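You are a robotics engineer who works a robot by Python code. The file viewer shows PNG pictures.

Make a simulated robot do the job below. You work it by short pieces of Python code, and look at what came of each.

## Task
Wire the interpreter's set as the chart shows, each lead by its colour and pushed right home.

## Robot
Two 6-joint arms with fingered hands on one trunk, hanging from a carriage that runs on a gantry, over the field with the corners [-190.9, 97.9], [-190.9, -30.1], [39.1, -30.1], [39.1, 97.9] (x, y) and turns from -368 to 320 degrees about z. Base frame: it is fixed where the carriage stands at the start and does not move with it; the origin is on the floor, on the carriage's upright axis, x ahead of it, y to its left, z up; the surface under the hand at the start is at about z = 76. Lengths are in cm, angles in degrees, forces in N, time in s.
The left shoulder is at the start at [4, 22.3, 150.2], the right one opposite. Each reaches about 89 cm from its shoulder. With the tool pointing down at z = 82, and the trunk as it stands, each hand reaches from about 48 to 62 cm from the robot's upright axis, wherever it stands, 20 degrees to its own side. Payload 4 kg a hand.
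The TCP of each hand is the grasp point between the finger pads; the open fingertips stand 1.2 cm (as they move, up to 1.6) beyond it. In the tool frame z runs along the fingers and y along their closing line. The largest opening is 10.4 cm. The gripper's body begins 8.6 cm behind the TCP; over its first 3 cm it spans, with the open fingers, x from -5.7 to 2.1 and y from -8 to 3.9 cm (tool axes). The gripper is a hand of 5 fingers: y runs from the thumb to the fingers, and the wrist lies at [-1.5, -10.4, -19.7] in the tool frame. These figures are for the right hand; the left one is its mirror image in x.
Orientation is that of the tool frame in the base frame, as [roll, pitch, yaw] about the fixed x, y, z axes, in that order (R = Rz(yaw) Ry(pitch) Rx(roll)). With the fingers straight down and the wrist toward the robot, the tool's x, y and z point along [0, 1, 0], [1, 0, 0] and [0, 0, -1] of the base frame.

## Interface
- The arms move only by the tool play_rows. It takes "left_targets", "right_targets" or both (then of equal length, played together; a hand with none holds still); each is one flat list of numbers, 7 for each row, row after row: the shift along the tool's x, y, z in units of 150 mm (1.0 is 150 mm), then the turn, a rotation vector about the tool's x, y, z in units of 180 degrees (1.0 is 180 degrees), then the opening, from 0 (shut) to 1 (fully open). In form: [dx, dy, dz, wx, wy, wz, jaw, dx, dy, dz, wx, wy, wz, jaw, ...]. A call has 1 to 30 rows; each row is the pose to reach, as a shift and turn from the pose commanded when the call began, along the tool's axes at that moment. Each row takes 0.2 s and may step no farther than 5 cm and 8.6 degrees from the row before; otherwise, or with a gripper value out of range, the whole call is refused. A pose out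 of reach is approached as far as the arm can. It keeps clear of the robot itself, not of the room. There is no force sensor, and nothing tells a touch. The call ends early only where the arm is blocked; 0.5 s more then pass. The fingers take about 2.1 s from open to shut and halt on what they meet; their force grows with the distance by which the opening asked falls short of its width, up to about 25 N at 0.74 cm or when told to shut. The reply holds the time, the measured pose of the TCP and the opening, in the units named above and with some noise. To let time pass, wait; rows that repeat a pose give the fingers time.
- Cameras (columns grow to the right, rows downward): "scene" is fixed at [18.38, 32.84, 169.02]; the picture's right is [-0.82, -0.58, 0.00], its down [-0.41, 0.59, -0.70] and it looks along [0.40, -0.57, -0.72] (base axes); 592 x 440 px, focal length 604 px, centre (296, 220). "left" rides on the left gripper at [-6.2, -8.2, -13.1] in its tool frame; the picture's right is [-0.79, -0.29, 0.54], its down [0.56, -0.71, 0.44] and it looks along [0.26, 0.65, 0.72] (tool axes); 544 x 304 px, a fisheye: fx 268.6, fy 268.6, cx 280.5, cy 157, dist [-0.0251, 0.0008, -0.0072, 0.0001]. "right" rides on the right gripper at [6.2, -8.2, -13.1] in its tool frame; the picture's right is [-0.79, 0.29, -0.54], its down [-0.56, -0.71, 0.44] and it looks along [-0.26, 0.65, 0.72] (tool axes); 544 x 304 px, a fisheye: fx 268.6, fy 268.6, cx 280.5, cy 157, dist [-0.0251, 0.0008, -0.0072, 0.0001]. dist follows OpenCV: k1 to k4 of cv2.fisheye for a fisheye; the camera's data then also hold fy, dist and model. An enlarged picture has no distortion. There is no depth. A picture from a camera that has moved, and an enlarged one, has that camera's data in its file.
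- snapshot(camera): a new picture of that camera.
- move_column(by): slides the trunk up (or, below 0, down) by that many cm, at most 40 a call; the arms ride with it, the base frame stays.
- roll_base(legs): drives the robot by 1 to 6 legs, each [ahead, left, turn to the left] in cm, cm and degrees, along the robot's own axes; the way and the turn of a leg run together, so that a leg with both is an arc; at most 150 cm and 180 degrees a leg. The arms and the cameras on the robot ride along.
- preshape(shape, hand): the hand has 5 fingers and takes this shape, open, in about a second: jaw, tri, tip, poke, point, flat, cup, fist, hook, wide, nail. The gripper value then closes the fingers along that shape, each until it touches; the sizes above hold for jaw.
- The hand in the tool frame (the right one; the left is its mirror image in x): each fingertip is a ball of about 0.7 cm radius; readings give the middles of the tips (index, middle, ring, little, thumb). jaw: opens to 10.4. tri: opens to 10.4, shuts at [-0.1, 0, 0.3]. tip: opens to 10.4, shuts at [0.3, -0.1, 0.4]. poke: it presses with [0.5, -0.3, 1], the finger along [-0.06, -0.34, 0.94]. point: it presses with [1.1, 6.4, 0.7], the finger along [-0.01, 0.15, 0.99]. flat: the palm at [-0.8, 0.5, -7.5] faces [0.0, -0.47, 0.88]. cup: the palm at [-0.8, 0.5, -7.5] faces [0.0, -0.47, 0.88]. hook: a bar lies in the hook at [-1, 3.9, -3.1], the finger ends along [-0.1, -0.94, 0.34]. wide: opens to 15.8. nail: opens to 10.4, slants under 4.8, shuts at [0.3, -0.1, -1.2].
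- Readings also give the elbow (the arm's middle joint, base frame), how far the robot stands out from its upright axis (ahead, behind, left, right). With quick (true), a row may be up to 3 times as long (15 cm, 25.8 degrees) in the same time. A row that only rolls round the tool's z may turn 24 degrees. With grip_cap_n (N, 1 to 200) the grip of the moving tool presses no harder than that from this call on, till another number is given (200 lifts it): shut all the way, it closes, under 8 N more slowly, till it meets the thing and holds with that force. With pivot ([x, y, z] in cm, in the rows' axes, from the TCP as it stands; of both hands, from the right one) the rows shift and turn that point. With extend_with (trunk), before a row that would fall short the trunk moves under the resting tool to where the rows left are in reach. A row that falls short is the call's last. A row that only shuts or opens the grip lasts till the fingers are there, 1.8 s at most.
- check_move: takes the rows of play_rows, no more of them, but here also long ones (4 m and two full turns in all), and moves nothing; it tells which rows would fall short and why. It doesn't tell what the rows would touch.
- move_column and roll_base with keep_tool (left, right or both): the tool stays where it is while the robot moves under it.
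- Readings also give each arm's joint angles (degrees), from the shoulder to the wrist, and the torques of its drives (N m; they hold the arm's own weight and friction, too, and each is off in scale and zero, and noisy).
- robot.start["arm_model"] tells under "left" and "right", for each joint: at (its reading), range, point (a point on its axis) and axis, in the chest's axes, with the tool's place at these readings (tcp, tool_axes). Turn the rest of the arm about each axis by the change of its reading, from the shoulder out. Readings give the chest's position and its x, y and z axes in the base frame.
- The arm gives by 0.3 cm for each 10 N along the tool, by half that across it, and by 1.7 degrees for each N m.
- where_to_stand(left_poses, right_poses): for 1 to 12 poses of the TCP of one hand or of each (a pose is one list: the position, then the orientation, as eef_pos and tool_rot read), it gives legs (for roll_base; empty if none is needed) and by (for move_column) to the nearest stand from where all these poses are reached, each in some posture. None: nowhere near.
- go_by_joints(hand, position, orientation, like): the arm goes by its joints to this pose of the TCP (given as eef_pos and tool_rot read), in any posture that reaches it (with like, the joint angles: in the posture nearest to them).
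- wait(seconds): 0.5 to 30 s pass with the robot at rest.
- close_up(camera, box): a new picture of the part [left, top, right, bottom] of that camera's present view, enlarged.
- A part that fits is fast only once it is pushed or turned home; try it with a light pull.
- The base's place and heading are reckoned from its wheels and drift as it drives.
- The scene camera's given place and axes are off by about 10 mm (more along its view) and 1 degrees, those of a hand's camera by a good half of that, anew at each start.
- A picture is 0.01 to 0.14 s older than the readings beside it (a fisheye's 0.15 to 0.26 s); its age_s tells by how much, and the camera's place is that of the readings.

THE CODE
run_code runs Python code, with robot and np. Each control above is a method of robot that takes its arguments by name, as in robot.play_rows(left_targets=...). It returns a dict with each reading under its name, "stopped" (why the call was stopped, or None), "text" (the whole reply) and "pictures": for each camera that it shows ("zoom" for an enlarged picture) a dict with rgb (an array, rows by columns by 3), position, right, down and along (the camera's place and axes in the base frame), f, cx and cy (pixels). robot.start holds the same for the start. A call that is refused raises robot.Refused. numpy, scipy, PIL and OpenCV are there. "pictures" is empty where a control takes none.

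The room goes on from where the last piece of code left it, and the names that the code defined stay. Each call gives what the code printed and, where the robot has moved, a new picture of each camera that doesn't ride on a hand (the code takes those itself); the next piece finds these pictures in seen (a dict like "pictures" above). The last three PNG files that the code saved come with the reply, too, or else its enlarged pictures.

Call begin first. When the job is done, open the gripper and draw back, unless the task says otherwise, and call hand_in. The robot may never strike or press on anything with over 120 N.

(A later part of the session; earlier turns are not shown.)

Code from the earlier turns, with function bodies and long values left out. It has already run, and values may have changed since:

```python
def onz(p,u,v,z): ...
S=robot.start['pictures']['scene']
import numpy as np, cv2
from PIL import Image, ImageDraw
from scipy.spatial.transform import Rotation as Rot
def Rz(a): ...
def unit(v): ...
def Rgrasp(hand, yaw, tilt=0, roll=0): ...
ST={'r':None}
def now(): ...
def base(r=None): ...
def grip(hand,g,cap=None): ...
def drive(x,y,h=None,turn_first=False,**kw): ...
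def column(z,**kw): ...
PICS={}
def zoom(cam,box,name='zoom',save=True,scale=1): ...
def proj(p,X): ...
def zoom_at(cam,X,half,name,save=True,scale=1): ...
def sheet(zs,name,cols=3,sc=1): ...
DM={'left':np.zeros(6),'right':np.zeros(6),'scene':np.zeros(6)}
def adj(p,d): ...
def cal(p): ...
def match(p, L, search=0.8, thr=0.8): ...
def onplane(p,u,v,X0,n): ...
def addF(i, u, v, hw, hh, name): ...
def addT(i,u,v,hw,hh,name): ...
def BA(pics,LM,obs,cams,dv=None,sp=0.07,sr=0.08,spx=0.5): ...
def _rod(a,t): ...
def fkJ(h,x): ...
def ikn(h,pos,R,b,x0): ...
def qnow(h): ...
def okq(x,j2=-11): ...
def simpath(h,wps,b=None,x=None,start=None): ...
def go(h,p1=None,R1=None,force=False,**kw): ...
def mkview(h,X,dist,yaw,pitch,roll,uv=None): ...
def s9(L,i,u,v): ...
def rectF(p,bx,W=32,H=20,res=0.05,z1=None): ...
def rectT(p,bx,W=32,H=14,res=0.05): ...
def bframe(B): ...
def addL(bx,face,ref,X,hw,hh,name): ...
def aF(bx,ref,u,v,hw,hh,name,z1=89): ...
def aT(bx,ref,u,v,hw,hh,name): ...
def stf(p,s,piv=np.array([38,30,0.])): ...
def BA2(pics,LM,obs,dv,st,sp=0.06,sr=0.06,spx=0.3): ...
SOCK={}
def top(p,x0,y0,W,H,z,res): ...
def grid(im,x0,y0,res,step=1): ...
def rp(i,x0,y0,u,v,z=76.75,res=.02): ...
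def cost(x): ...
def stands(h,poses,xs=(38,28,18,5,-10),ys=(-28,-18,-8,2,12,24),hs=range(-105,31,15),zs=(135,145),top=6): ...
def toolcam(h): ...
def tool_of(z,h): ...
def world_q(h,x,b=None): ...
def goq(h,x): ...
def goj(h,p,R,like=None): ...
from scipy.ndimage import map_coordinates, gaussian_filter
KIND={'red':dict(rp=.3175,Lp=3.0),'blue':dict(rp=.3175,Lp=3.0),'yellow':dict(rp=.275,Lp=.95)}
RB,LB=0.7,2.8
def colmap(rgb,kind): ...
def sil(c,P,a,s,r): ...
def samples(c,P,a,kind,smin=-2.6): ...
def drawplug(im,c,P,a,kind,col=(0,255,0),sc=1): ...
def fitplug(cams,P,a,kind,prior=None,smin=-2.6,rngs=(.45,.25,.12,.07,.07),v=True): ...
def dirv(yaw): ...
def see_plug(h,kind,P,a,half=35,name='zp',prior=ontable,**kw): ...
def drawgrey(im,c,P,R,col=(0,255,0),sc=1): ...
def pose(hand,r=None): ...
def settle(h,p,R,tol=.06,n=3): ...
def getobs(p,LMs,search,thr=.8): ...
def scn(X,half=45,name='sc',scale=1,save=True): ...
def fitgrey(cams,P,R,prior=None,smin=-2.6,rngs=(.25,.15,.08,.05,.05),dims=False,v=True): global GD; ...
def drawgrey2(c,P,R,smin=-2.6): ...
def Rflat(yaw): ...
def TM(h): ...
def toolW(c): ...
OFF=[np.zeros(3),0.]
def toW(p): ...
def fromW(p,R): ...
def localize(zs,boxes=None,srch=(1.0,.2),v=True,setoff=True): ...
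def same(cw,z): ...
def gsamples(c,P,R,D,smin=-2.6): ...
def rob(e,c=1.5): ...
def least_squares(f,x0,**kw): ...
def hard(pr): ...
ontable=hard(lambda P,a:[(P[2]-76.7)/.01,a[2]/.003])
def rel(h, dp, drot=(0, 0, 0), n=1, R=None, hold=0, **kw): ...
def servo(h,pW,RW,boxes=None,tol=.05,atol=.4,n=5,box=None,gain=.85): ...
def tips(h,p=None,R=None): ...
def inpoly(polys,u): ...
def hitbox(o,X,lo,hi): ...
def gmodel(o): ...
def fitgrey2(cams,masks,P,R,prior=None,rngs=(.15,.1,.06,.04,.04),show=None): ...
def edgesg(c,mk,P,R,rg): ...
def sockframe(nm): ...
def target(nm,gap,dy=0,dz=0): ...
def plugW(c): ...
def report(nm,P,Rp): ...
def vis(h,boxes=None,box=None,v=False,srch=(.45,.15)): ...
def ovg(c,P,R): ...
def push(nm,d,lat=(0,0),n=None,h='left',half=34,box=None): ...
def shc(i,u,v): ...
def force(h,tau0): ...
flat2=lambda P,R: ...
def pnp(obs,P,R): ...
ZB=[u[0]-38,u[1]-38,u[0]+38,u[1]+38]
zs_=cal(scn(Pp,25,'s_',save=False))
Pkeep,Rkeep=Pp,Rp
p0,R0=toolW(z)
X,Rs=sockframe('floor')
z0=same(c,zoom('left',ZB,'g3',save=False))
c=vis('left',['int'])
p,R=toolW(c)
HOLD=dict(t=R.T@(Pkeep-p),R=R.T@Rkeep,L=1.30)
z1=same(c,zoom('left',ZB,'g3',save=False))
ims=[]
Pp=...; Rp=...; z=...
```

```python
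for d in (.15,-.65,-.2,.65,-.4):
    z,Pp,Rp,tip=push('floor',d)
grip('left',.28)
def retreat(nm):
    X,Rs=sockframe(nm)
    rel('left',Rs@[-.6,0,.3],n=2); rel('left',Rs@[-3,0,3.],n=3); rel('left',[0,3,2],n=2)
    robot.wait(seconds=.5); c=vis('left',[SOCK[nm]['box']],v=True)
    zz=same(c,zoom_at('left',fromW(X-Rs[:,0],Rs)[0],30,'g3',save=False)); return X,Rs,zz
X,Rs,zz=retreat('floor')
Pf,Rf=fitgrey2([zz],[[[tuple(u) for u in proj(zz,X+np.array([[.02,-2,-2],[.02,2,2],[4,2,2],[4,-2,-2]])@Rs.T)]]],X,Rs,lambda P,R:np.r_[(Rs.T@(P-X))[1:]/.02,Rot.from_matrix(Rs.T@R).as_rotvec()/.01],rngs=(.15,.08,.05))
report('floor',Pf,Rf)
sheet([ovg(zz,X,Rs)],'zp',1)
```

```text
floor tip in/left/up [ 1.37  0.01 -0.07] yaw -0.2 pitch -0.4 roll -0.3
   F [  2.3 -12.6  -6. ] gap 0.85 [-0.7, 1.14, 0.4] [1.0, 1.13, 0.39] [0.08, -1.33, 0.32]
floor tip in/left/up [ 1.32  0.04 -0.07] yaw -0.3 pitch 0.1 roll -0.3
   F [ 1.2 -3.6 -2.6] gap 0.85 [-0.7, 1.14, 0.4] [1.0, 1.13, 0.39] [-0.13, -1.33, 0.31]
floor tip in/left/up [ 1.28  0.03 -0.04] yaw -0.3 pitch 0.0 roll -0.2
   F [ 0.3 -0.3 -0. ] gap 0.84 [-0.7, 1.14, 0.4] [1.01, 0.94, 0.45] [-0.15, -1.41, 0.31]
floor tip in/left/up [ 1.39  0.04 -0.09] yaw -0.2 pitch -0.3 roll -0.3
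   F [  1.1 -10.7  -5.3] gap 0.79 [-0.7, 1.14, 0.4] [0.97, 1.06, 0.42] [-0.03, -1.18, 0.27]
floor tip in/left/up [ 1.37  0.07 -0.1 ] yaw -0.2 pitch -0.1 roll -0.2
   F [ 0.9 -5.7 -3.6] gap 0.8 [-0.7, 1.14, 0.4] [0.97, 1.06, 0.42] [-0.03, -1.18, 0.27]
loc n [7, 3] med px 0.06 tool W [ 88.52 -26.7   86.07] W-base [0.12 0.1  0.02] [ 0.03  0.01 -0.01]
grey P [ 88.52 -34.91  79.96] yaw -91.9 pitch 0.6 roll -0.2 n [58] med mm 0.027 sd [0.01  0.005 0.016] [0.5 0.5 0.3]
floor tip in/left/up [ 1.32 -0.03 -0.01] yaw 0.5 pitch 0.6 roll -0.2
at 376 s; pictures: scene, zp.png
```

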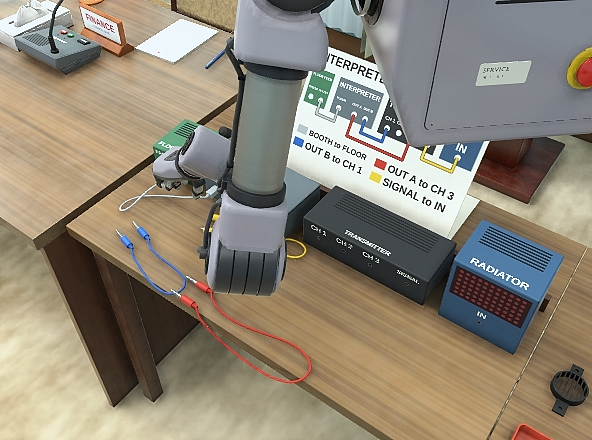

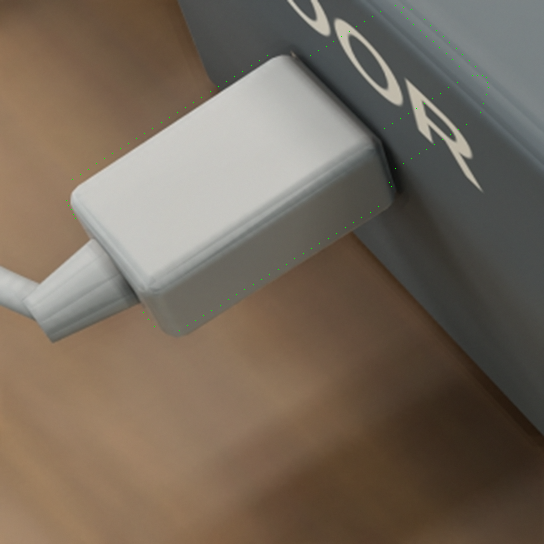

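```python
go('left',[88,-22,100],Rgrasp('left',-90,5))
def stands2(h,poses,xs,ys,hs,zs,top=5,j7=None):
    out=[]
    for x in xs:
      for y in ys:
        for hd in hs:
          for zc in zs:
            b=(x,y,hd,zc); c=0; qs=[]
            for p,R in poses:
                Rb=Rz(hd); w=Rb.T@(np.array(p)+R@[1.5 if h=='left' else -1.5,-10.4,-19.7]-[x,y,zc]); sgn=1 if h=='left' else -1
                if w[1]*sgn<12 or not 28<np.linalg.norm(w-[4,22.3*sgn,0])<66: c=99;break
                yw=np.degrees(np.arctan2((Rb.T@R)[1,1],(Rb.T@R)[0,1])) if j7 is None else j7
                q=ikn(h,p,R,b,qs[-1] if qs else [10,10,80,0,-70,yw]); c+=cost(q); qs.append(q)
                if c>=99: break
            if c<99: out.append((c,b,qs))
    out.sort(key=lambda t:t[0])
    for c,b,qs in out[:top]: print(round(c,2),b,[q.round().astype(int).tolist() for q in qs])
    print(); return out
for yw in (17,8):
    o=stands2('left',[([83.5,-26.5,77.2],Rgrasp('left',yw,7)),([83.5,-26.5,83],Rgrasp('left',yw,7))],(38,30,22,14,6),(-29,),range(-75,-20,5),(135,140,145),j7=150,top=4)
o=stands2('left',[([27.9,-33.5,80.5],Rgrasp('left',-90,14)),([42.5,-33.5,80.5],Rgrasp('left',-90,8)),([35,-22,77.2],Rgrasp('left',-90,8))],(-35,-25,-15,-5),(-25,-15,-5,5,15),range(-105,-30,10),(140,147),top=5)
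```

```text
left at [88.14, -22.05, 100.02] err [ 0.05  0.04 -0.02] [-0.1 -0.2 -0.1] q [-31.9, 33.6, 0.0, 128.2, -5.3, -73.3, 72.9]
1.63 (22, -29, -45, 140) [[29, 8, 31, -17, -90, 153], [23, 9, 54, -17, -105, 148]]
1.64 (30, -29, -45, 145) [[19, 3, 39, -20, -89, 159], [12, 3, 60, -20, -103, 154]]
1.68 (22, -29, -50, 140) [[22, 13, 42, -12, -94, 154], [17, 14, 61, -10, -108, 151]]
1.7 (22, -29, -40, 135) [[29, 4, 43, -22, -99, 148], [26, 5, 58, -23, -111, 143]]

0.85 (22, -29, -45, 140) [[24, 8, 39, -21, -89, 146], [19, 9, 58, -21, -102, 141]]
0.96 (30, -29, -45, 145) [[15, 2, 44, -24, -87, 152], [10, 3, 63, -24, -99, 146]]
1.0 (14, -29, -50, 135) [[31, 17, 33, -15, -90, 141], [26, 19, 53, -12, -104, 138]]
1.01 (22, -29, -50, 140) [[18, 12, 47, -15, -92, 147], [14, 14, 65, -14, -105, 143]]

0 (-35, -15, -75, 140) [[-19, 30, 83, -12, -48, 101], [3, 37, 51, 3, -38, 78], [-25, 38, 69, -6, -34, 102]]
0 (-25, -25, -75, 140) [[-41, 26, 98, -26, -47, 115], [-31, 41, 82, -5, -43, 105], [-48, 37, 83, -26, -34, 129]]
0 (-25, -25, -65, 140) [[-29, 18, 97, -23, -48, 95], [-14, 31, 79, -6, -47, 84], [-35, 32, 84, -18, -36, 104]]
0 (-25, -25, -55, 140) [[-18, 10, 94, -23, -47, 76], [0, 21, 72, -9, -47, 67], [-22, 25, 83, -13, -39, 81]]
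0 (-25, -15, -75, 140) [[-24, 18, 94, -24, -55, 101], [-12, 32, 75, -6, -51, 92], [-34, 31, 85, -18, -44, 110]]
at 377 s; pictures: scene
```

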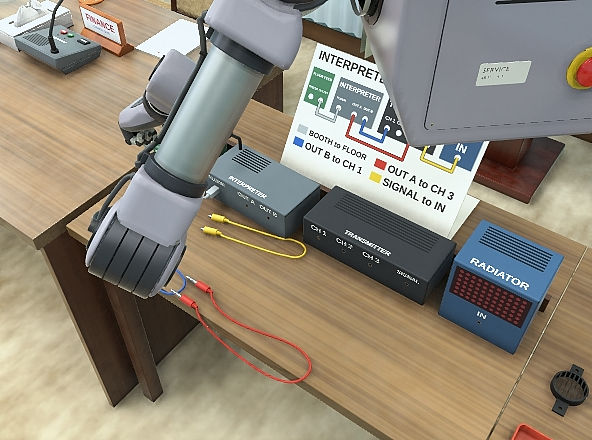

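```python
column(153)
drive(27,-28.5,-45)
Rk=Rgrasp('left',17,8)
goj('left',[83.5,-26.3,96],Rgrasp('left',10,8),like=[12,5,60,-20,-100,150])
column(143)
go('left',[83.4,-26.3,83],Rk,step=1.5,ang=4)
grip('left',.27)
Py,ay=see_plug('left','yellow',[84.85,-26.1,76.7],dirv(17),half=40,smin=-1.9)
print(pose('left')[0])
```

```text
base (34.79, -27.34, -46.8, 152.7)
base (27.75, -28.5, -45.2, 152.62)
left [83.49, -26.36, 96.07] [11.0, 5.1, 0.0, 70.9, -22.9, -107.8, 143.9]
base (27.72, -28.5, -45.2, 143.34)
left at [83.51, -26.47, 83.1] err [ 0.11 -0.21 -0.09] [ 0.1  0.  -0.3] q [15.1, 5.1, 0.0, 59.2, -19.4, -103.4, 152.4]
yellow P [ 84.83 -26.32  76.7 ] yaw 17.3 pitch -0.0 n [30] med res mm 0.006
[ 83.47096521 -26.47784015  82.91730118]
at 386 s; pictures: scene, zp.png
```

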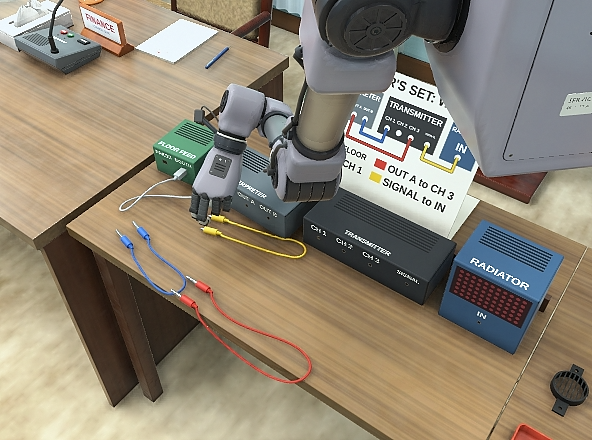

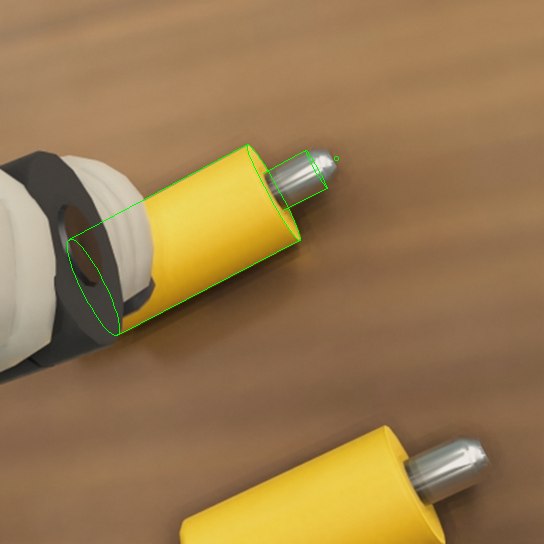

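```python
def gp(P,a,tilt,s0=1.6,dz=0):
    yaw=np.degrees(np.arctan2(a[1],a[0])); R=Rgrasp('left',yaw,tilt); p=P-dirv(yaw)*(s0+.35*np.sin(np.radians(tilt)))+R[:,1]*.05
    p[2]=76.72+.4+np.sin(np.radians(tilt))+dz; return p,R
def around(kind,P,a,tilt=8,s0=1.6,dz=0,name='zp'):
    p,R=gp(P,a,tilt,s0,dz)
    go('left',p+[0,0,1.6],R,step=1.2,ang=4,v=False); robot.wait(seconds=.5)
    z=cal(zoom_at('left',P,40,'g0',save=False)); P,a=fitplug([z],P,a,kind,ontable,smin=-1.5,rngs=(.25,.15,.1,.07))
    p,R=gp(P,a,tilt,s0,dz); pc,Rc=toolW(z)
    rel('left',p-pc,np.degrees(Rot.from_matrix(R@Rc.T).as_rotvec()),n=4,R=Rc); now()
    z=cal(zoom_at('left',P,40,'g0',save=False)); P,a=fitplug([z],P,a,kind,ontable,smin=-1.5,rngs=(.25,.15,.1,.07))
    pc,Rc=toolW(z); p,R=gp(P,a,tilt,s0,dz); print('tool err',(pc-p).round(2),'tips z',tips('left',pc,Rc)[:,2],'read z',ST['r']['left_eef_pos'][2])
    return P,a,drawplug(z['rgb'],z,P,a,kind),p-pc
Py,ay,im0,e=around('yellow',Py,ay)
if np.abs(e).max()>.12: rel('left',e*.8); print('corrected')
r=grip('left',0.); now(); print(r['left_finger_gap'],r['left_fingertips'])
z1=zoom_at('left',Py,40,'g1',save=False)
rel('left',[0,0,4],n=6); robot.wait(seconds=1.5); r=now(); print(r['left_finger_gap'],r['left_fingertips'])
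z2=zoom_at('left',Py+[0,0,4],40,'g2',save=False)
sheet([im0,z1,z2],'zp',3,.8)
```

```text
yellow P [ 84.76 -26.21  76.7 ] yaw 17.3 pitch 0.0 n [26] med res mm 0.034
yellow P [ 84.88 -26.46  76.7 ] yaw 17.5 pitch 0.0 n [25] med res mm 0.031
tool err [-0.01 -0.03  0.04] tips z [76.97 76.82 77.07] read z 77.26
0.96 [[-0.61, 1.17, 0.41], [0.98, 1.19, 0.34], [2.56, -0.65, -6.02], [4.21, -1.03, -6.62], [0.09, -0.93, 0.21]]
0.95 [[-0.6, 1.04, 0.32], [0.96, 1.06, 0.36], [2.71, -0.53, -6.59], [4.3, -0.72, -7.03], [0.02, -1.1, 0.2]]
at 395 s; pictures: scene, zp.png
```

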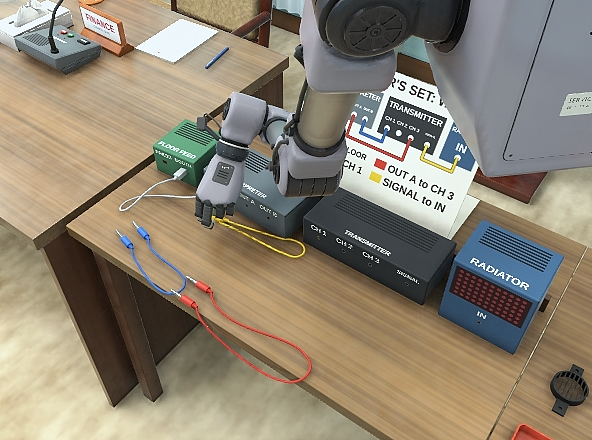

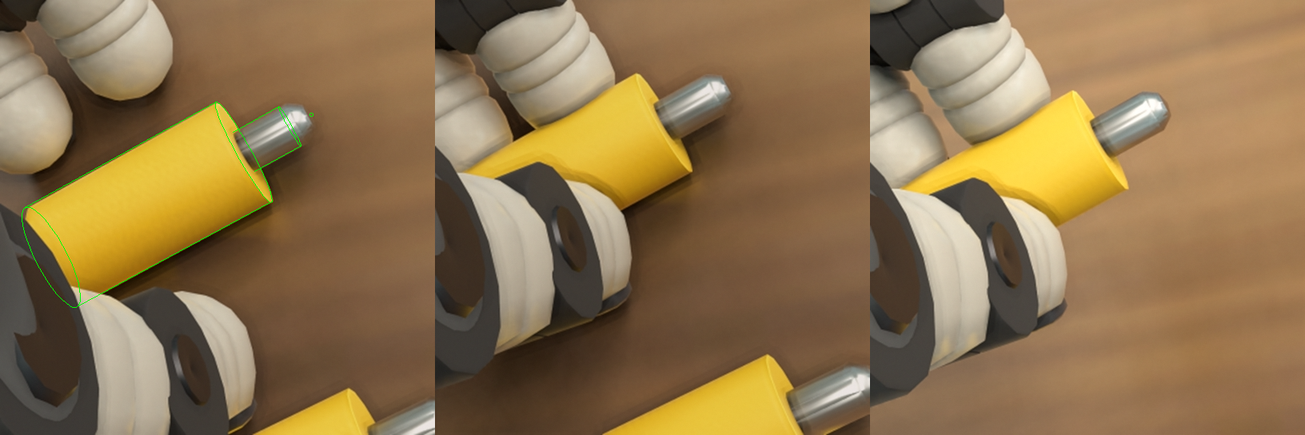

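```python
def samples(c,P,a,kind,smin=-2.6):
    K=KIND[kind]; out=[]
    for s in np.arange(-.12,smin,-.08):
        for X,n in sil(c,P,a,s,RB)[0]: out.append((X,n,'b'))
    for s in np.arange(.3,K['Lp']-.3,.08):
        for X,n in sil(c,P,a,s,K['rp'])[0]: out.append((X,n,'p'))
    _,v,w=sil(c,P,a,0,RB); fr=(c['position']-P)@a>0
    for t in np.radians([-72,-64,-56,-48,-40,40,48,56,64,72]):
        u=np.cos(t)*(-v if fr else v)+np.sin(t)*w; out.append((P+RB*u,a,'f'))
        out.append((P+RB*(np.cos(t)*(v if fr else v)+np.sin(t)*w),a,'p'))
    for t in np.radians(np.arange(-32,33,8)): out.append((P+RB*(np.cos(t)*v+np.sin(t)*w),a,'p'))
    if smin<-2:
        Q=P-a*LB; bk=(c['position']-Q)@a<0
        for t in np.radians([-70,-60,-50,50,60,70]):
            u=np.cos(t)*(-v if bk else v)+np.sin(t)*w; out.append((Q+RB*u,-a,'r'))
    return out
def edgesr(c,P,a,kind,smin,rg,coarse,mask=()):
    if 'ch' not in c: c['ch']=[gaussian_filter(np.log(c['rgb'][...,k]+12.),.8) for k in range(3)]
    if c.get('cmk')!=kind: c['cm']=gaussian_filter(colmap(c['rgb'],kind),.8); c['cmk']=kind
    ch,cm=c['ch'],c['cm']; px=c['f']/((P-c['position'])@c['along']); ee=[]; _,v,w=sil(c,P,a,0,RB)
    for j,(X,n,t) in enumerate(samples(c,P,a,kind,smin)):
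        if t=='p' and coarse: continue
        rad=X-P-a*((X-P)@a); td=a if abs(n@a)<.5 else unit(np.cross(a,rad))
        u,u1,u2=proj(c,[X,X+.01*n,X+.01*td]); tt=unit(u2-u); m=np.array([-tt[1],tt[0]]); nn=m*np.sign(m@(u1-u))
        if inpoly(mask,u): continue
        k=np.arange(-rg*px-2,rg*px+2,.25); pts=u+k[:,None]*nn
        if pts.min()<1 or pts[:,0].max()>cm.shape[1]-2 or pts[:,1].max()>cm.shape[0]-2: continue
        pc=map_coordinates(cm,pts.T[::-1],order=1)
        if coarse:
            g=-np.gradient(pc)*4
            if g.max()<.12: continue
        else:
            if t!='p' and (pc[:3].mean()<.6 or pc[-3:].mean()>.4): continue
            pr=np.array([np.mean([map_coordinates(q,(pts+tt*o_*px*.02).T[::-1],order=1) for o_ in(-1,0,1)],0) for q in ch])
            if t!='p': pr=np.exp(pr)/np.exp(pr).mean()
            gr=np.gradient(pr,axis=1)*4; g=np.sqrt((gr**2).sum(0)+3*((gr-gr.mean(0))**2).sum(0))
            if t=='p': g=g*np.exp(-(k/(rg*px*1.5+1))**2)
            if g.max()<.03: continue
        g=gaussian_filter(g,2); i=np.argmax(g)
        if 1<i<len(k)-2: ee.append((j,pts[i],nn/px*(.6 if t=='p' else 1)))
    return ee
def fitplug(cams,P,a,kind,prior=None,smin=-2.6,rngs=(.4,.2,.1,.06,.05),v=True,masks=None,ret=False):
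    P=np.array(P,float); a=unit(a); sm=smin if isinstance(smin,(list,tuple)) else [smin]*len(cams); masks=masks or [()]*len(cams)
    for rg in rngs:
        E=[edgesr(c,P,a,kind,s_,rg,rg>.12,mk) for c,s_,mk in zip(cams,sm,masks)]
        e1=unit(np.cross(a,[.01,.02,1])); e2=np.cross(a,e1)
        def un(x): return P+x[:3],unit(a+x[3]*e1+x[4]*e2)
        def f(x):
            Pn,an=un(x); out=[]
            for c,ee,s_ in zip(cams,E,sm):
                if not ee: continue
                S_=samples(c,Pn,an,kind,s_); U=proj(c,np.array([S_[e[0]][0] for e in ee]))
                out+=[(U[i]-e[1])@e[2]/(.012 if rg<.12 else .04) for i,e in enumerate(ee)]
            return np.r_[rob(out),prior(Pn,an) if prior else [],x[:3]/.5,x[3:]/.2]
        s=least_squares(f,np.zeros(5)); P,a=un(s.x)
    n=sum(len(e) for e in E); sd=np.sqrt(np.diag(np.linalg.inv(s.jac.T@s.jac)))
    if v: print(kind,'P',P.round(2),'yaw %.1f pitch %.1f'%(np.degrees(np.arctan2(a[1],a[0])),np.degrees(np.arcsin(a[2]))),'n',[len(e) for e in E],'med mm',(np.median(np.abs(s.fun[:n]))*.12).round(3),'sd',sd[:3].round(3),np.degrees(sd[3:]).round(1))
    return P,a
ontable=lambda P,a:[(P[2]-76.7)/.01,a[2]/.003]
def inhand(kind,t0=None,a0=None,half=34,show='zp'):
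    p,R=pose('left'); t0=np.array([-1.6,-.05,.8]) if t0 is None else t0; a0=unit([-1,0,.14]) if a0 is None else a0
    z=cal(zoom_at('left',p+R@(t0+a0*(KIND[kind]['Lp']/2-.5)),half,'g3',save=False)); p,R=toolW(z)
    def pr(P,a):
        t=R.T@(P-p); al=R.T@a; y0=t[1]-al[1]*t[0]/al[0]; return [(y0+.05)/.08]
    P,a=fitplug([z],p+R@t0,R@a0,kind,pr,smin=-.75)
    t,al=R.T@(P-p),R.T@a; print('  in tool',t.round(2),'yaw %.1f tilt %.1f'%(np.degrees(np.arctan2(al[1],-al[0])),np.degrees(np.arcsin(al[2]))))
    if show: Image.fromarray(drawplug(z['rgb'],z,P,a,kind)).save(show+'.png')
    return t,al
KIND['yellow']=dict(rp=.275,Lp=.95)
for nm in('g0','g1'):
    z=cal(PICS[nm]); fitplug([z],Py,ay,'yellow',lambda P,a:[(P[2]-76.7)/.05],smin=-.75)
th,ah=inhand('yellow'); robot.wait(seconds=5); th,ah=inhand('yellow',th,ah)
```

```text
yellow P [ 84.86 -26.44  76.66] yaw 17.6 pitch -0.3 n [51] med mm 0.027 sd [0.014 0.023 0.042] [0.3 0.4]
yellow P [ 84.88 -26.26  76.67] yaw 18.0 pitch -0.5 n [51] med mm 0.029 sd [0.014 0.023 0.042] [0.3 0.4]
yellow P [ 84.76 -26.33  80.32] yaw 18.0 pitch -0.8 n [54] med mm 0.031 sd [0.019 0.031 0.059] [0.3 0.4]
  in tool [-1.51  0.1   0.94] yaw 0.8 tilt 8.9
yellow P [ 84.77 -26.33  80.33] yaw 18.5 pitch -0.2 n [53] med mm 0.029 sd [0.02  0.032 0.06 ] [0.4 0.4]
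  in tool [-1.52  0.09  0.93] yaw 1.3 tilt 8.3
at 400 s; pictures: scene, zp.png
```

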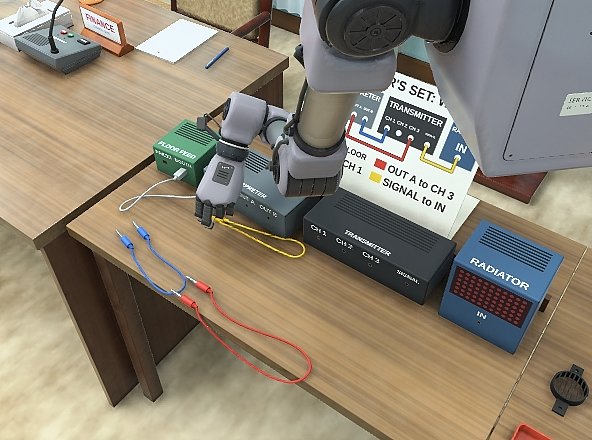

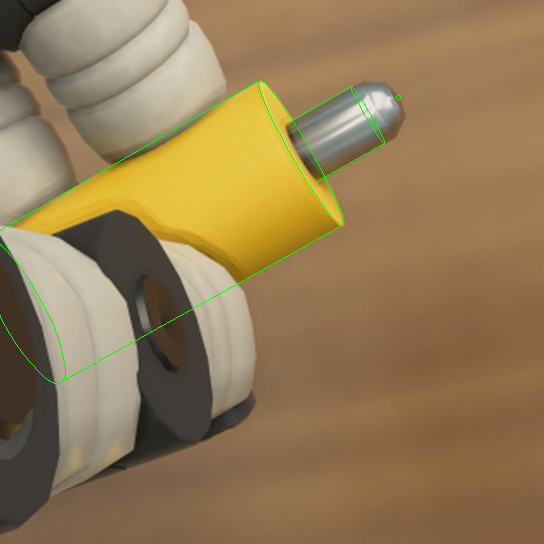

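```python
go('left',[80,-26,84],Rgrasp('left',0,8),step=1.5,ang=4)
column(161)
go('left',[76,-28,104],Rgrasp('left',-60,8),step=2,ang=5)
drive(3,-27.5,-47,keep_tool='left')
go('left',[76,-31,114],Rgrasp('left',-90,8),step=1.2,ang=5)
a1=scn([78,-30,80],65,'a1',save=False)
go('left',[76,-31,126],Rgrasp('left',-90,8),step=.8,ang=5); robot.wait(seconds=3); now()
a2=scn([78,-30,80],65,'a2',save=False)
sheet([a1,a2],'sc',2)
```

```text
left at [80.11, -25.71, 84.01] err [ 0.09  0.28 -0.04] [ 0.1 -0.2 -0.3] q [3.4, 1.6, 0.0, 75.3, -29.6, -100.4, 137.5]
base (27.72, -28.5, -45.2, 160.73)
left at [76.16, -28.05, 103.95] err [ 0.19 -0.   -0.02] [ 0.2 -0.  -0.1] q [-17.6, -2.3, 0.0, 99.3, -38.8, -68.0, 87.2]
base (2.57, -27.92, -47.2, 160.77)
left at [75.98, -31.22, 114.13] err [-0.07 -0.29  0.27] [ 0.2 -0.   0. ] q [8.7, 27.9, 0.0, 85.7, 4.9, -64.5, 52.0]
left at [76.03, -30.88, 125.79] err [-0.03  0.23 -0.09] [0.2 0.1 0.1] q [10.9, 37.3, 0.0, 101.2, 13.7, -81.6, 54.4]
at 423 s; pictures: scene, sc.png
```

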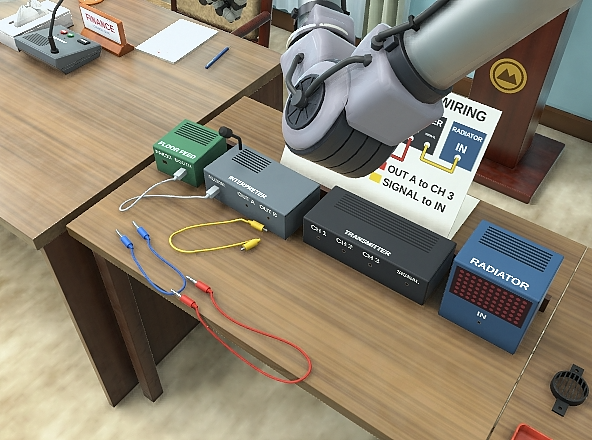

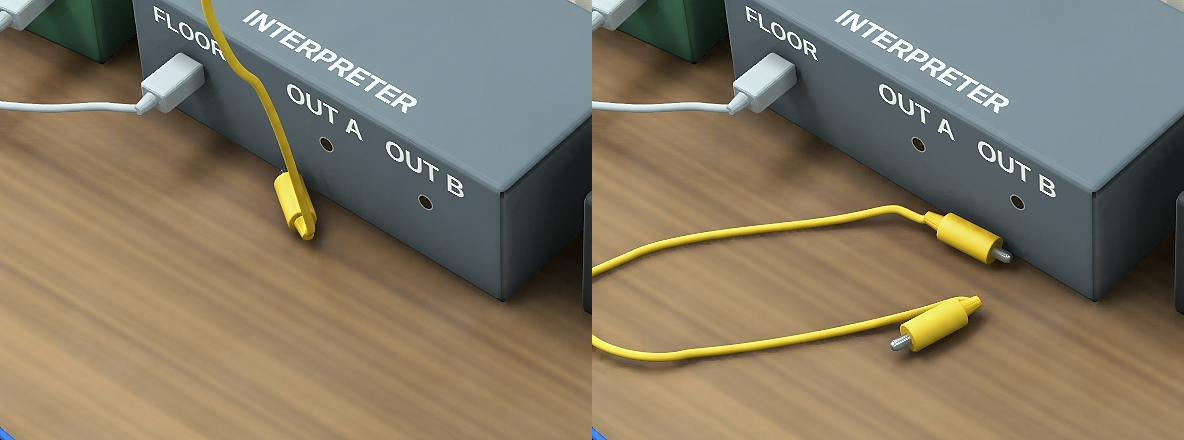

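```python
print(ST['r']['left_finger_gap'],ST['r']['left_fingertips'])
grip('left',.27)
go('left',[74,-24,100],Rgrasp('left',-90,5))
zs_=cal(scn([77,-27,76.7],55,'s_',save=False))
c=vis('left',v=True)
zz=same(c,zoom_at('left',[76,-27,76.7],60,'g3',save=False))
sheet([grid(top(zs_,92,-37,26,20,76.7,.036),92,-37,.036),grid(top(zz,92,-37,26,20,76.7,.036),92,-37,.036)],'zp',2)
```

```text
0.0 [[-0.61, 0.62, 0.4], [1.05, 0.21, 0.23], [2.63, -0.4, -6.67], [4.31, -0.68, -7.13], [-0.09, -0.07, 0.06]]
left at [74.11, -24.08, 99.8] err [ 0.14 -0.04 -0.12] [-0.4  0.  -0.2] q [4.0, 25.1, 0.0, 62.8, -0.1, -38.7, 53.3]
loc n [13, 11] med px 0.04 tool W [ 74.11 -24.05  99.78] W-base [-0.03 -0.   -0.09] [-0.02  0.17 -0.01]
at 427 s; pictures: scene, zp.png
```

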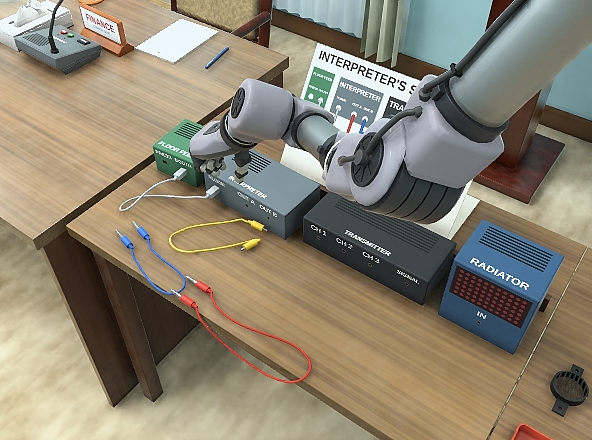

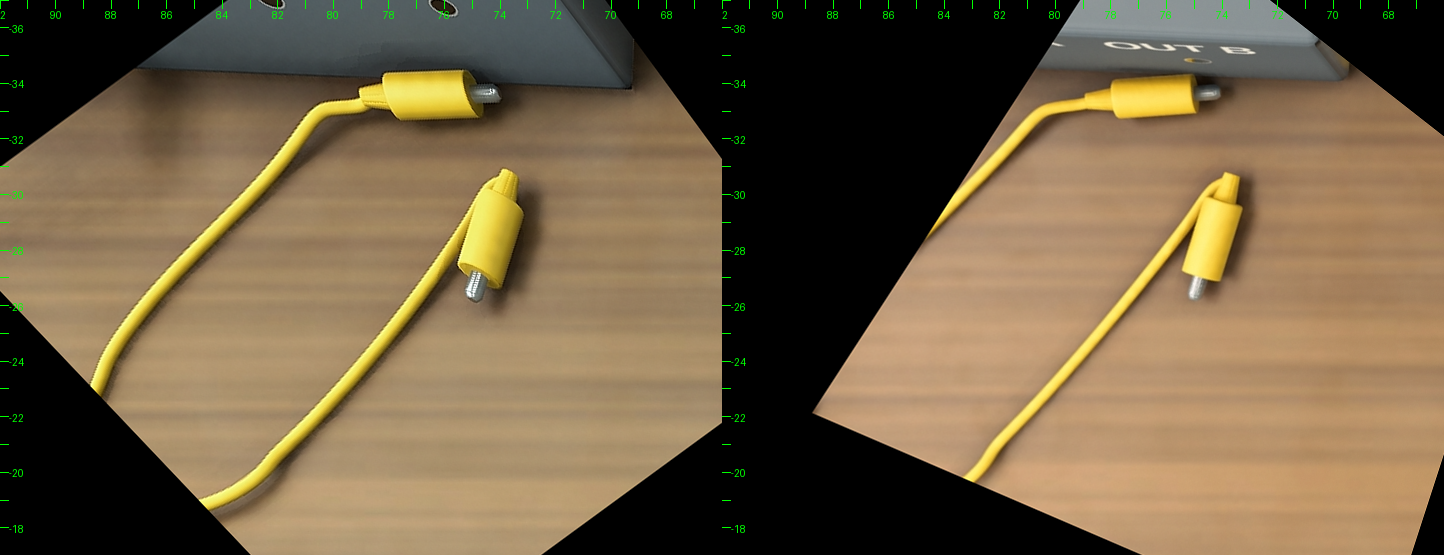

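```python
PB,aB=fitplug([zz,zs_],[74.7,-27.05,76.7],dirv(76),'yellow',ontable)
cB=PB-aB*1.4; yawB=np.degrees(np.arctan2(aB[1],aB[0]))-180
Rk=Rgrasp('left',yawB,0); pk=cB+aB*(-.1); pk[2]=77.05
print(simpath('left',[(pk+[0,0,16],Rk)]))
go('left',pk+[0,0,22],Rk); column(145)
grip('left',.42)
c=servo('left',pk+[0,0,2.5],Rk,tol=.1)
c=servo('left',pk,Rk,tol=.08,n=2); print(tips('left',*toolW(c)))
z0=zoom_at('left',pk,50,'g0',save=False)
r=grip('left',0.); robot.wait(seconds=1); now(); print(ST['r']['left_finger_gap'],ST['r']['left_fingertips'])
z1=zoom_at('left',pk,50,'g1',save=False)
rel('left',[0,0,2],n=4); robot.wait(seconds=1); r=now(); print(r['left_finger_gap'],r['left_fingertips'])
z2=zoom_at('left',pk+[0,0,2],50,'g2',save=False)
sheet([z0,z1,z2],'zp',3,.8)
```

```text
yellow P [ 74.78 -27.1   76.7 ] yaw 72.7 pitch -0.1 n [68, 73] med mm 0.047 sd [0.003 0.003 0.005] [0.1 0.1]
(True, array([ 21.60603439,  18.62686885,  29.26149856,   2.53134192,
       -18.27100806,  25.94673438]))
left at [74.4, -28.75, 99.14] err [-0.01 -0.11  0.01] [-0.1  0.   0.3] q [10.2, 22.0, 0.0, 58.2, 4.8, -36.3, 29.3]
base (2.56, -27.92, -47.2, 145.3)
servo 3 err [ 0.07 -0.02 -0.06] [ 0.3 -0.1 -0.1]
servo 2 err [ 0.02 -0.02  0.11] [-0.2 -0.  -0.2]
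[[ 76.9  -30.16  76.79]
 [ 77.4  -28.46  76.82]
 [ 71.54 -27.69  76.85]]
0.11 [[-0.58, 0.23, 0.4], [1.01, 0.54, 0.43], [2.66, -0.7, -5.77], [4.23, -1.02, -6.45], [0.17, -2.0, 0.33]]
0.0 [[-0.58, 0.23, 0.4], [1.01, 0.47, 0.52], [2.72, -0.49, -6.49], [4.3, -0.7, -7.15], [0.05, -1.85, 0.32]]
at 444 s; pictures: scene, zp.png
```

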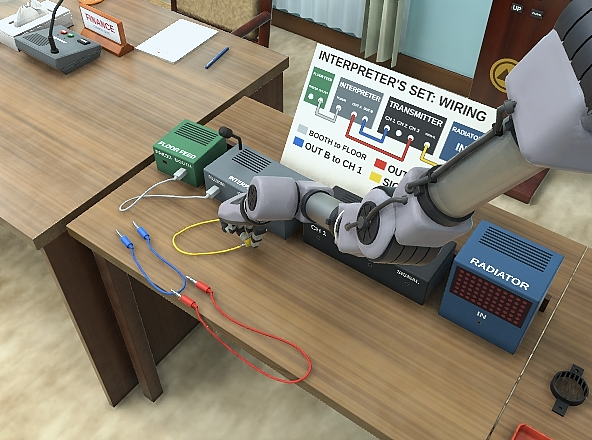

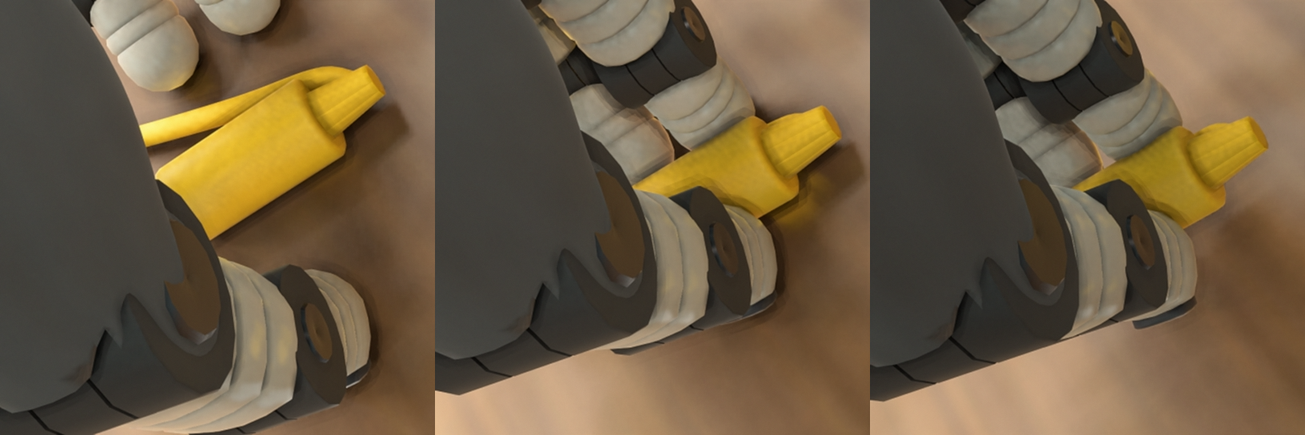

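```python
go('left',[66,-21,81],Rgrasp('left',-80,0),step=1.2,ang=4)
go('left',[60,-20,84],Rgrasp('left',-50,0),step=1.2,ang=4)
b=base(); drive(b[0]-20,b[1],None); print(ST['r']['left_fingertips'])
go('left',pose('left')[0]+[0,0,9],None,step=1.2)
b=base(); drive(b[0]-17,b[1],None); print(ST['r']['left_fingertips'],pose('left')[0])
z=zoom_at('left',pose('left')[0],50,'g2',save=False)
zs_=cal(scn([62,-27,76.7],70,'s_',save=False))
sheet([z,zs_],'zp',2,.8)
```

```text
left at [66.11, -21.04, 81.05] err [-0.01 -0.01  0.04] [-0.1 -0.2  0.1] q [-6.5, 19.6, 0.0, 71.0, -17.7, -47.2, 72.8]
left at [60.08, -20.01, 83.91] err [ 0.01 -0.12  0.09] [ 0.4  0.1 -0.1] q [-9.4, 13.8, 0.0, 82.8, -24.5, -74.5, 96.1]
base (-17.72, -28.06, -46.7, 145.0)
[[-0.58, 0.23, 0.4], [1.01, 0.47, 0.52], [2.72, -0.49, -6.49], [4.3, -0.7, -7.15], [0.23, -1.82, 0.35]]
left at [40.0, -19.86, 92.98] err [-0.09 -0.12  0.05] [-0.1 -0.1  0. ] q [-12.2, 18.5, 0.0, 101.8, -18.9, -90.1, 91.2]
base (-34.72, -28.36, -46.7, 144.89)
[[-0.58, 0.23, 0.4], [1.01, 0.47, 0.52], [2.72, -0.49, -6.49], [4.3, -0.7, -7.15], [0.23, -1.82, 0.35]] [ 22.70039448 -19.95440418  93.05260543]
at 455 s; pictures: scene, zp.png
```

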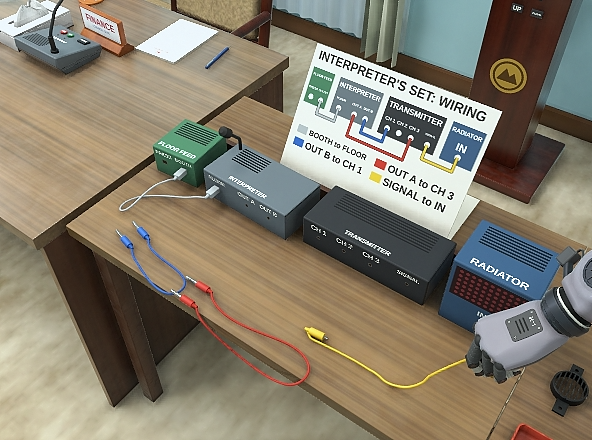

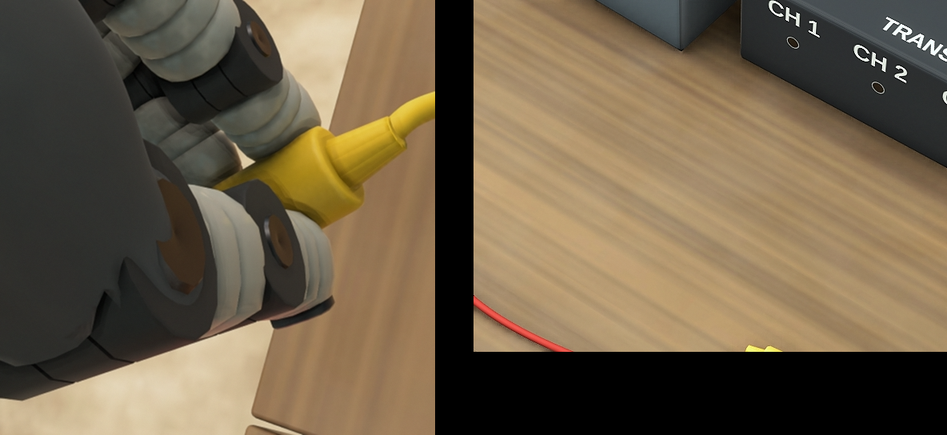

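```python
Rk=Rgrasp('left',-25,0)
print(simpath('left',[([26,-21,86],Rk),([26,-21,77.2],Rk)]))
go('left',[26,-21,86],Rk,step=1.2,ang=4); go('left',[26,-21,78.2],Rk,step=1.2); go('left',[26,-21,77.2],Rk,step=.5)
grip('left',.3)
rel('left',[0,0,8],n=5)
go('left',[30,-20,92],Rgrasp('left',-90,5))
c=vis('left',v=True,srch=(1.,.15))
```

```text
(True, array([ 10.61387728,  11.48826189,  46.93265625, -24.83248897,
       -72.1370343 , 119.05807973]))
left at [26.02, -21.05, 86.0] err [-0.1  -0.02 -0.01] [ 0.2  0.2 -0.2] q [3.7, 14.4, 0.0, 73.0, -20.3, -90.2, 111.3]
left at [25.96, -20.93, 78.16] err [-0.23  0.05 -0.01] [-0.3 -0.1  0.4] q [9.4, 11.8, 0.0, 50.5, -23.8, -74.4, 118.3]
left at [26.25, -21.19, 77.29] err [ 0.06 -0.06  0.11] [-0.2 -0.1 -0.1] q [11.0, 11.6, 0.0, 46.6, -24.6, -71.9, 118.8]
left at [29.97, -20.16, 91.87] err [-0.04 -0.07 -0.04] [-0.  -0.4  0.1] q [-18.2, 35.5, 0.0, 96.5, 2.1, -52.9, 66.8]
loc n [14, 10] med px 0.11 tool W [ 29.88 -20.02  91.83] W-base [-0.09  0.04 -0.13] [ 0.22 -0.04  0.14]
at 466 s; pictures: scene, 1283_zoom.png, 1284_zoom.png
```

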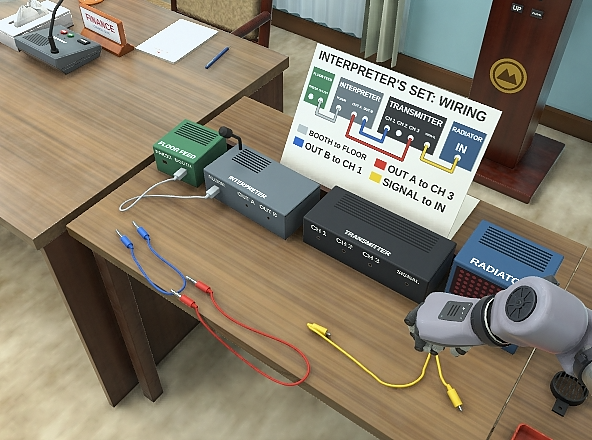

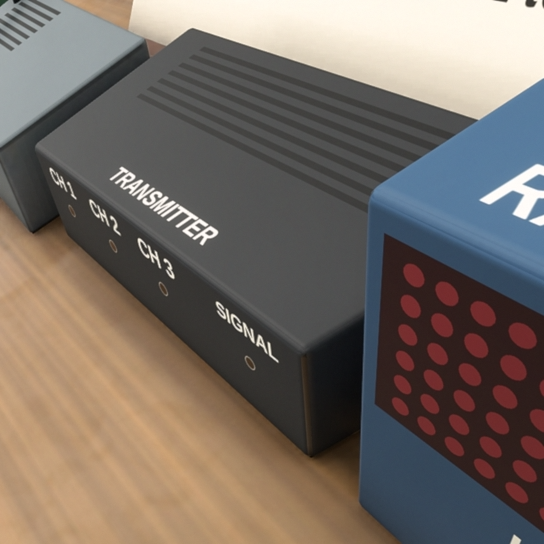

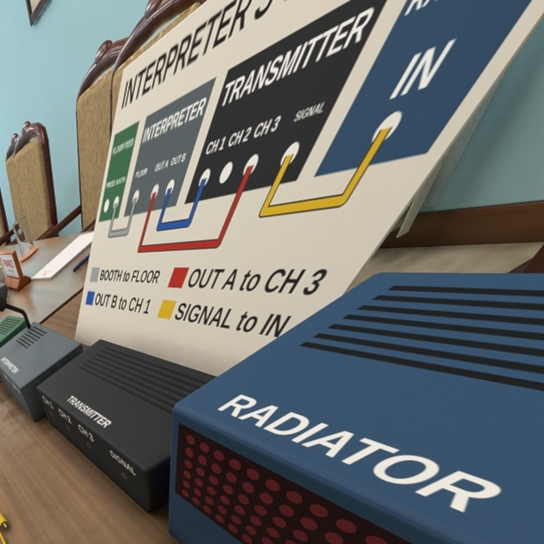

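```python
Sc=adj(S,DM['scene'])
P0=onz(Sc,457,403,76.7); P1=onz(Sc,450,391,76.7); print(P0,P1)
zs_=cal(scn(P0,30,'s_',save=False))
PB,aB=fitplug([zs_],P0,P0-P1,'yellow',ontable,rngs=(.8,.5,.25,.1,.06))
p,R=gp(PB,aB,3)
W=[(p+[0,0,12],Rgrasp('left',-150,3)),(p+[0,0,7],R),(p,R)]
print(simpath('left',W[:2]),simpath('left',W))
Image.fromarray(drawplug(zs_['rgb'],zs_,PB,aB,'yellow')).save('zp.png')
for b in [(-34.7,-28.4,-46.7,145),(-34.7,-28.4,-60,142),(-28,-22,-62,142),(-25,-15,-75,140)]:
    print(b,[None if (q:=ikn('left',pp,RR,b,[0,20,70,20,-60,j7])) is None else q.round().tolist() for pp,RR,j7 in [(p,R,-70),([27.9,-34,80.5],Rgrasp('left',-90,10),60),([42.5,-34,80.5],Rgrasp('left',-90,8),60)]])
```

```text
[ 24.54335806 -21.30556612  76.7       ] [ 26.44674552 -22.61153877  76.7       ]
yellow P [ 24.13 -21.06  76.7 ] yaw 143.0 pitch 0.1 n [92] med mm 0.091 sd [0.005 0.007 0.01 ] [0.1 0.2]
(True, array([  14.51359464,   35.03607109,   52.4221265 ,   71.02809293,
        -85.97216798, -107.367572  ])) (False, None)
(-34.7, -28.4, -46.7, 145) [None, [2.0, 11.0, 65.0, -18.0, -37.0, 64.0], None]
(-34.7, -28.4, -60, 142) [[1.0, 44.0, 44.0, 90.0, -75.0, -116.0], [-16.0, 25.0, 81.0, -12.0, -43.0, 82.0], [9.0, 31.0, 48.0, 3.0, -32.0, 62.0]]
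(-28, -22, -62, 142) [[-14.0, 42.0, 72.0, 88.0, -64.0, -97.0], [-15.0, 14.0, 86.0, -23.0, -50.0, 83.0], [2.0, 25.0, 62.0, -8.0, -42.0, 74.0]]
(-25, -15, -75, 140) [[-33.0, 50.0, 86.0, 100.0, -44.0, -87.0], [-21.0, 17.0, 93.0, -23.0, -59.0, 97.0], [-11.0, 32.0, 75.0, -6.0, -51.0, 91.0]]
at 466 s; pictures: zp.png
```

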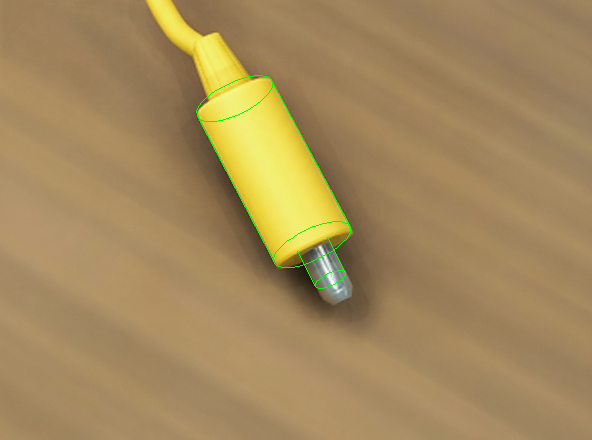

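```python
drive(-28,-22,-62,keep_tool='left'); column(142,keep_tool='left')
def gp(P,a,tilt,s0=1.6,dz=0):
    yaw=np.degrees(np.arctan2(a[1],a[0])); R=Rgrasp('left',yaw,tilt,2); p=P-dirv(yaw)*(s0+.35*np.sin(np.radians(tilt)))+R[:,1]*.05
    p[2]=77.08+dz; return p,R
p,R=gp(PB,aB,8)
go('left',p+[0,0,12],Rgrasp('left',-150,8)); go('left',p+[0,0,6],R)
grip('left',.27)
PB,aB=see_plug('left','yellow',PB,aB,half=40,smin=-1.5,rngs=(.6,.35,.2,.1,.06))
PB,aB,im0,e=around('yellow',PB,aB)
print(ST['r']['left_fingertips'])
sheet([im0],'zp',1,.8)
```

```text
base (-27.69, -21.79, -62.3, 144.9)
base (-27.69, -21.79, -62.3, 142.25)
Traceback (most recent call last):
  File "code83", line 7, in <module>
    go('left',p+[0,0,12],Rgrasp('left',-150,8)); go('left',p+[0,0,6],R)
    ~~^^^^^^^^^^^^^^^^^^^^^^^^^^^^^^^^^^^^^^^^^
  File "code13", line 33, in go
    if not ok and not force: raise RuntimeError(f'path not ok {x}')
                             ^^^^^^^^^^^^^^^^^^^^^^^^^^^^^^^^^^^^^^
RuntimeError: path not ok [-56.58439577  58.01282029 103.09550544 -19.35680545 -12.85524665
  91.23677899]
at 472 s; pictures: scene
```

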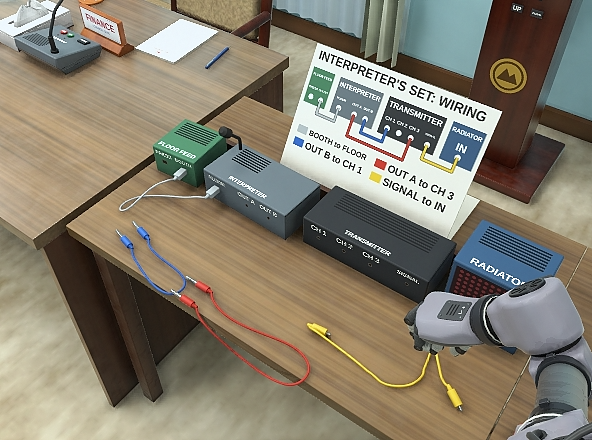

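```python
def turnscan(b,pos):
    x=ikn('left',pos,Rgrasp('left',-90,8),b,[-10,30,85,0,-50,80]); m=99
    for yw in range(-90,-221,-10):
        if x is None: return None
        x=ikn('left',pos,Rgrasp('left',yw,8),b,x)
        if x is None: return None
        m=min(m,abs(x[4])); 
        if x[0]<-60: return None
    return round(m),x.round().tolist()
for b in [base(),base()[:3]+(135,),(-28,-22,-55,138),(-25,-15,-62,138),(-22,-12,-65,138)]:
    print(np.round(b),[ (pos,turnscan(b,pos)) for pos in [(26,-22,84),(32,-26,84),(36,-25,88)]])
```

```text
[-28. -22. -62. 142.] [((26, -22, 84), (16, [-19.0, 51.0, 84.0, 94.0, -68.0, -87.0])), ((32, -26, 84), (24, [0.0, 45.0, 65.0, 86.0, -80.0, -92.0])), ((36, -25, 88), (20, [4.0, 50.0, 61.0, 89.0, -85.0, -94.0]))]
[-28. -22. -62. 135.] [((26, -22, 84), None), ((32, -26, 84), (12, [-9.0, 57.0, 82.0, 97.0, -76.0, -82.0])), ((36, -25, 88), None)]
[-28 -22 -55 138] [((26, -22, 84), (27, [-10.0, 48.0, 89.0, 86.0, -80.0, -80.0])), ((32, -26, 84), (37, [9.0, 40.0, 70.0, 77.0, -90.0, -87.0])), ((36, -25, 88), (35, [15.0, 44.0, 65.0, 79.0, -95.0, -89.0]))]
[-25 -15 -62 138] [((26, -22, 84), (29, [-16.0, 49.0, 96.0, 87.0, -71.0, -71.0])), ((32, -26, 84), (37, [1.0, 43.0, 79.0, 81.0, -82.0, -77.0])), ((36, -25, 88), (32, [5.0, 48.0, 77.0, 86.0, -86.0, -78.0]))]
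[-22 -12 -65 138] [((26, -22, 84), (32, [-20.0, 48.0, 102.0, 84.0, -66.0, -65.0])), ((32, -26, 84), (38, [-4.0, 43.0, 86.0, 81.0, -77.0, -71.0])), ((36, -25, 88), (31, [-2.0, 51.0, 85.0, 89.0, -79.0, -72.0]))]
at 472 s; pictures: none, as the robot has not moved
```

```python
b=base(); drive(b[0],b[1],-55,keep_tool='left'); column(138,keep_tool='left')
p,R=gp(PB,aB,8)
go('left',[28,-24,85],Rgrasp('left',-90,8)); go('left',[28,-24,85],Rgrasp('left',-160,8)); go('left',p+[0,0,6],R)
grip('left',.27)
PB,aB=see_plug('left','yellow',PB,aB,half=40,smin=-1.5,rngs=(.6,.35,.2,.1,.06))
PB,aB,im0,e=around('yellow',PB,aB)
print(ST['r']['left_fingertips'])
sheet([im0],'zp',1,.8)
```

```text
base (-28.17, -22.03, -55.2, 142.25)
base (-28.17, -22.03, -55.2, 138.06)
left at [27.84, -23.68, 84.81] err [-0.45  0.43 -0.12] [ 0.1 -0.2 -0.2] q [-26.6, 24.1, 0.0, 108.5, -12.4, -59.9, 77.1]
left at [28.24, -24.3, 85.09] err [ 0.28 -0.27  0.14] [-0.3 -0.1  0.4] q [-30.4, 52.8, 0.0, 105.1, 61.1, -32.8, -8.4]
left at [25.46, -22.12, 83.16] err [0.18 0.03 0.03] [ 0.1  0.3 -0.3] q [-10.2, 47.3, 0.0, 86.8, 88.6, -77.4, -81.2]
yellow P [ 24.38 -21.02  76.7 ] yaw 142.7 pitch -0.2 n [67] med mm 0.044 sd [0.005 0.006 0.01 ] [0.2 0.2]
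yellow P [ 24.3  -21.12  76.7 ] yaw 140.9 pitch -0.1 n [60] med mm 0.048 sd [0.005 0.007 0.01 ] [0.3 0.2]
yellow P [ 24.28 -21.02  76.7 ] yaw 140.6 pitch -0.1 n [64] med mm 0.046 sd [0.005 0.007 0.01 ] [0.3 0.2]
tool err [ 0.1  -0.18  0.08] tips z [76.9  76.71 76.81] read z 77.22
[[-0.71, 2.21, 0.44], [1.08, 2.08, 0.38], [2.59, -0.68, -5.43], [4.21, -1.01, -6.18], [0.02, -2.1, 0.28]]
at 485 s; pictures: scene, zp.png
```

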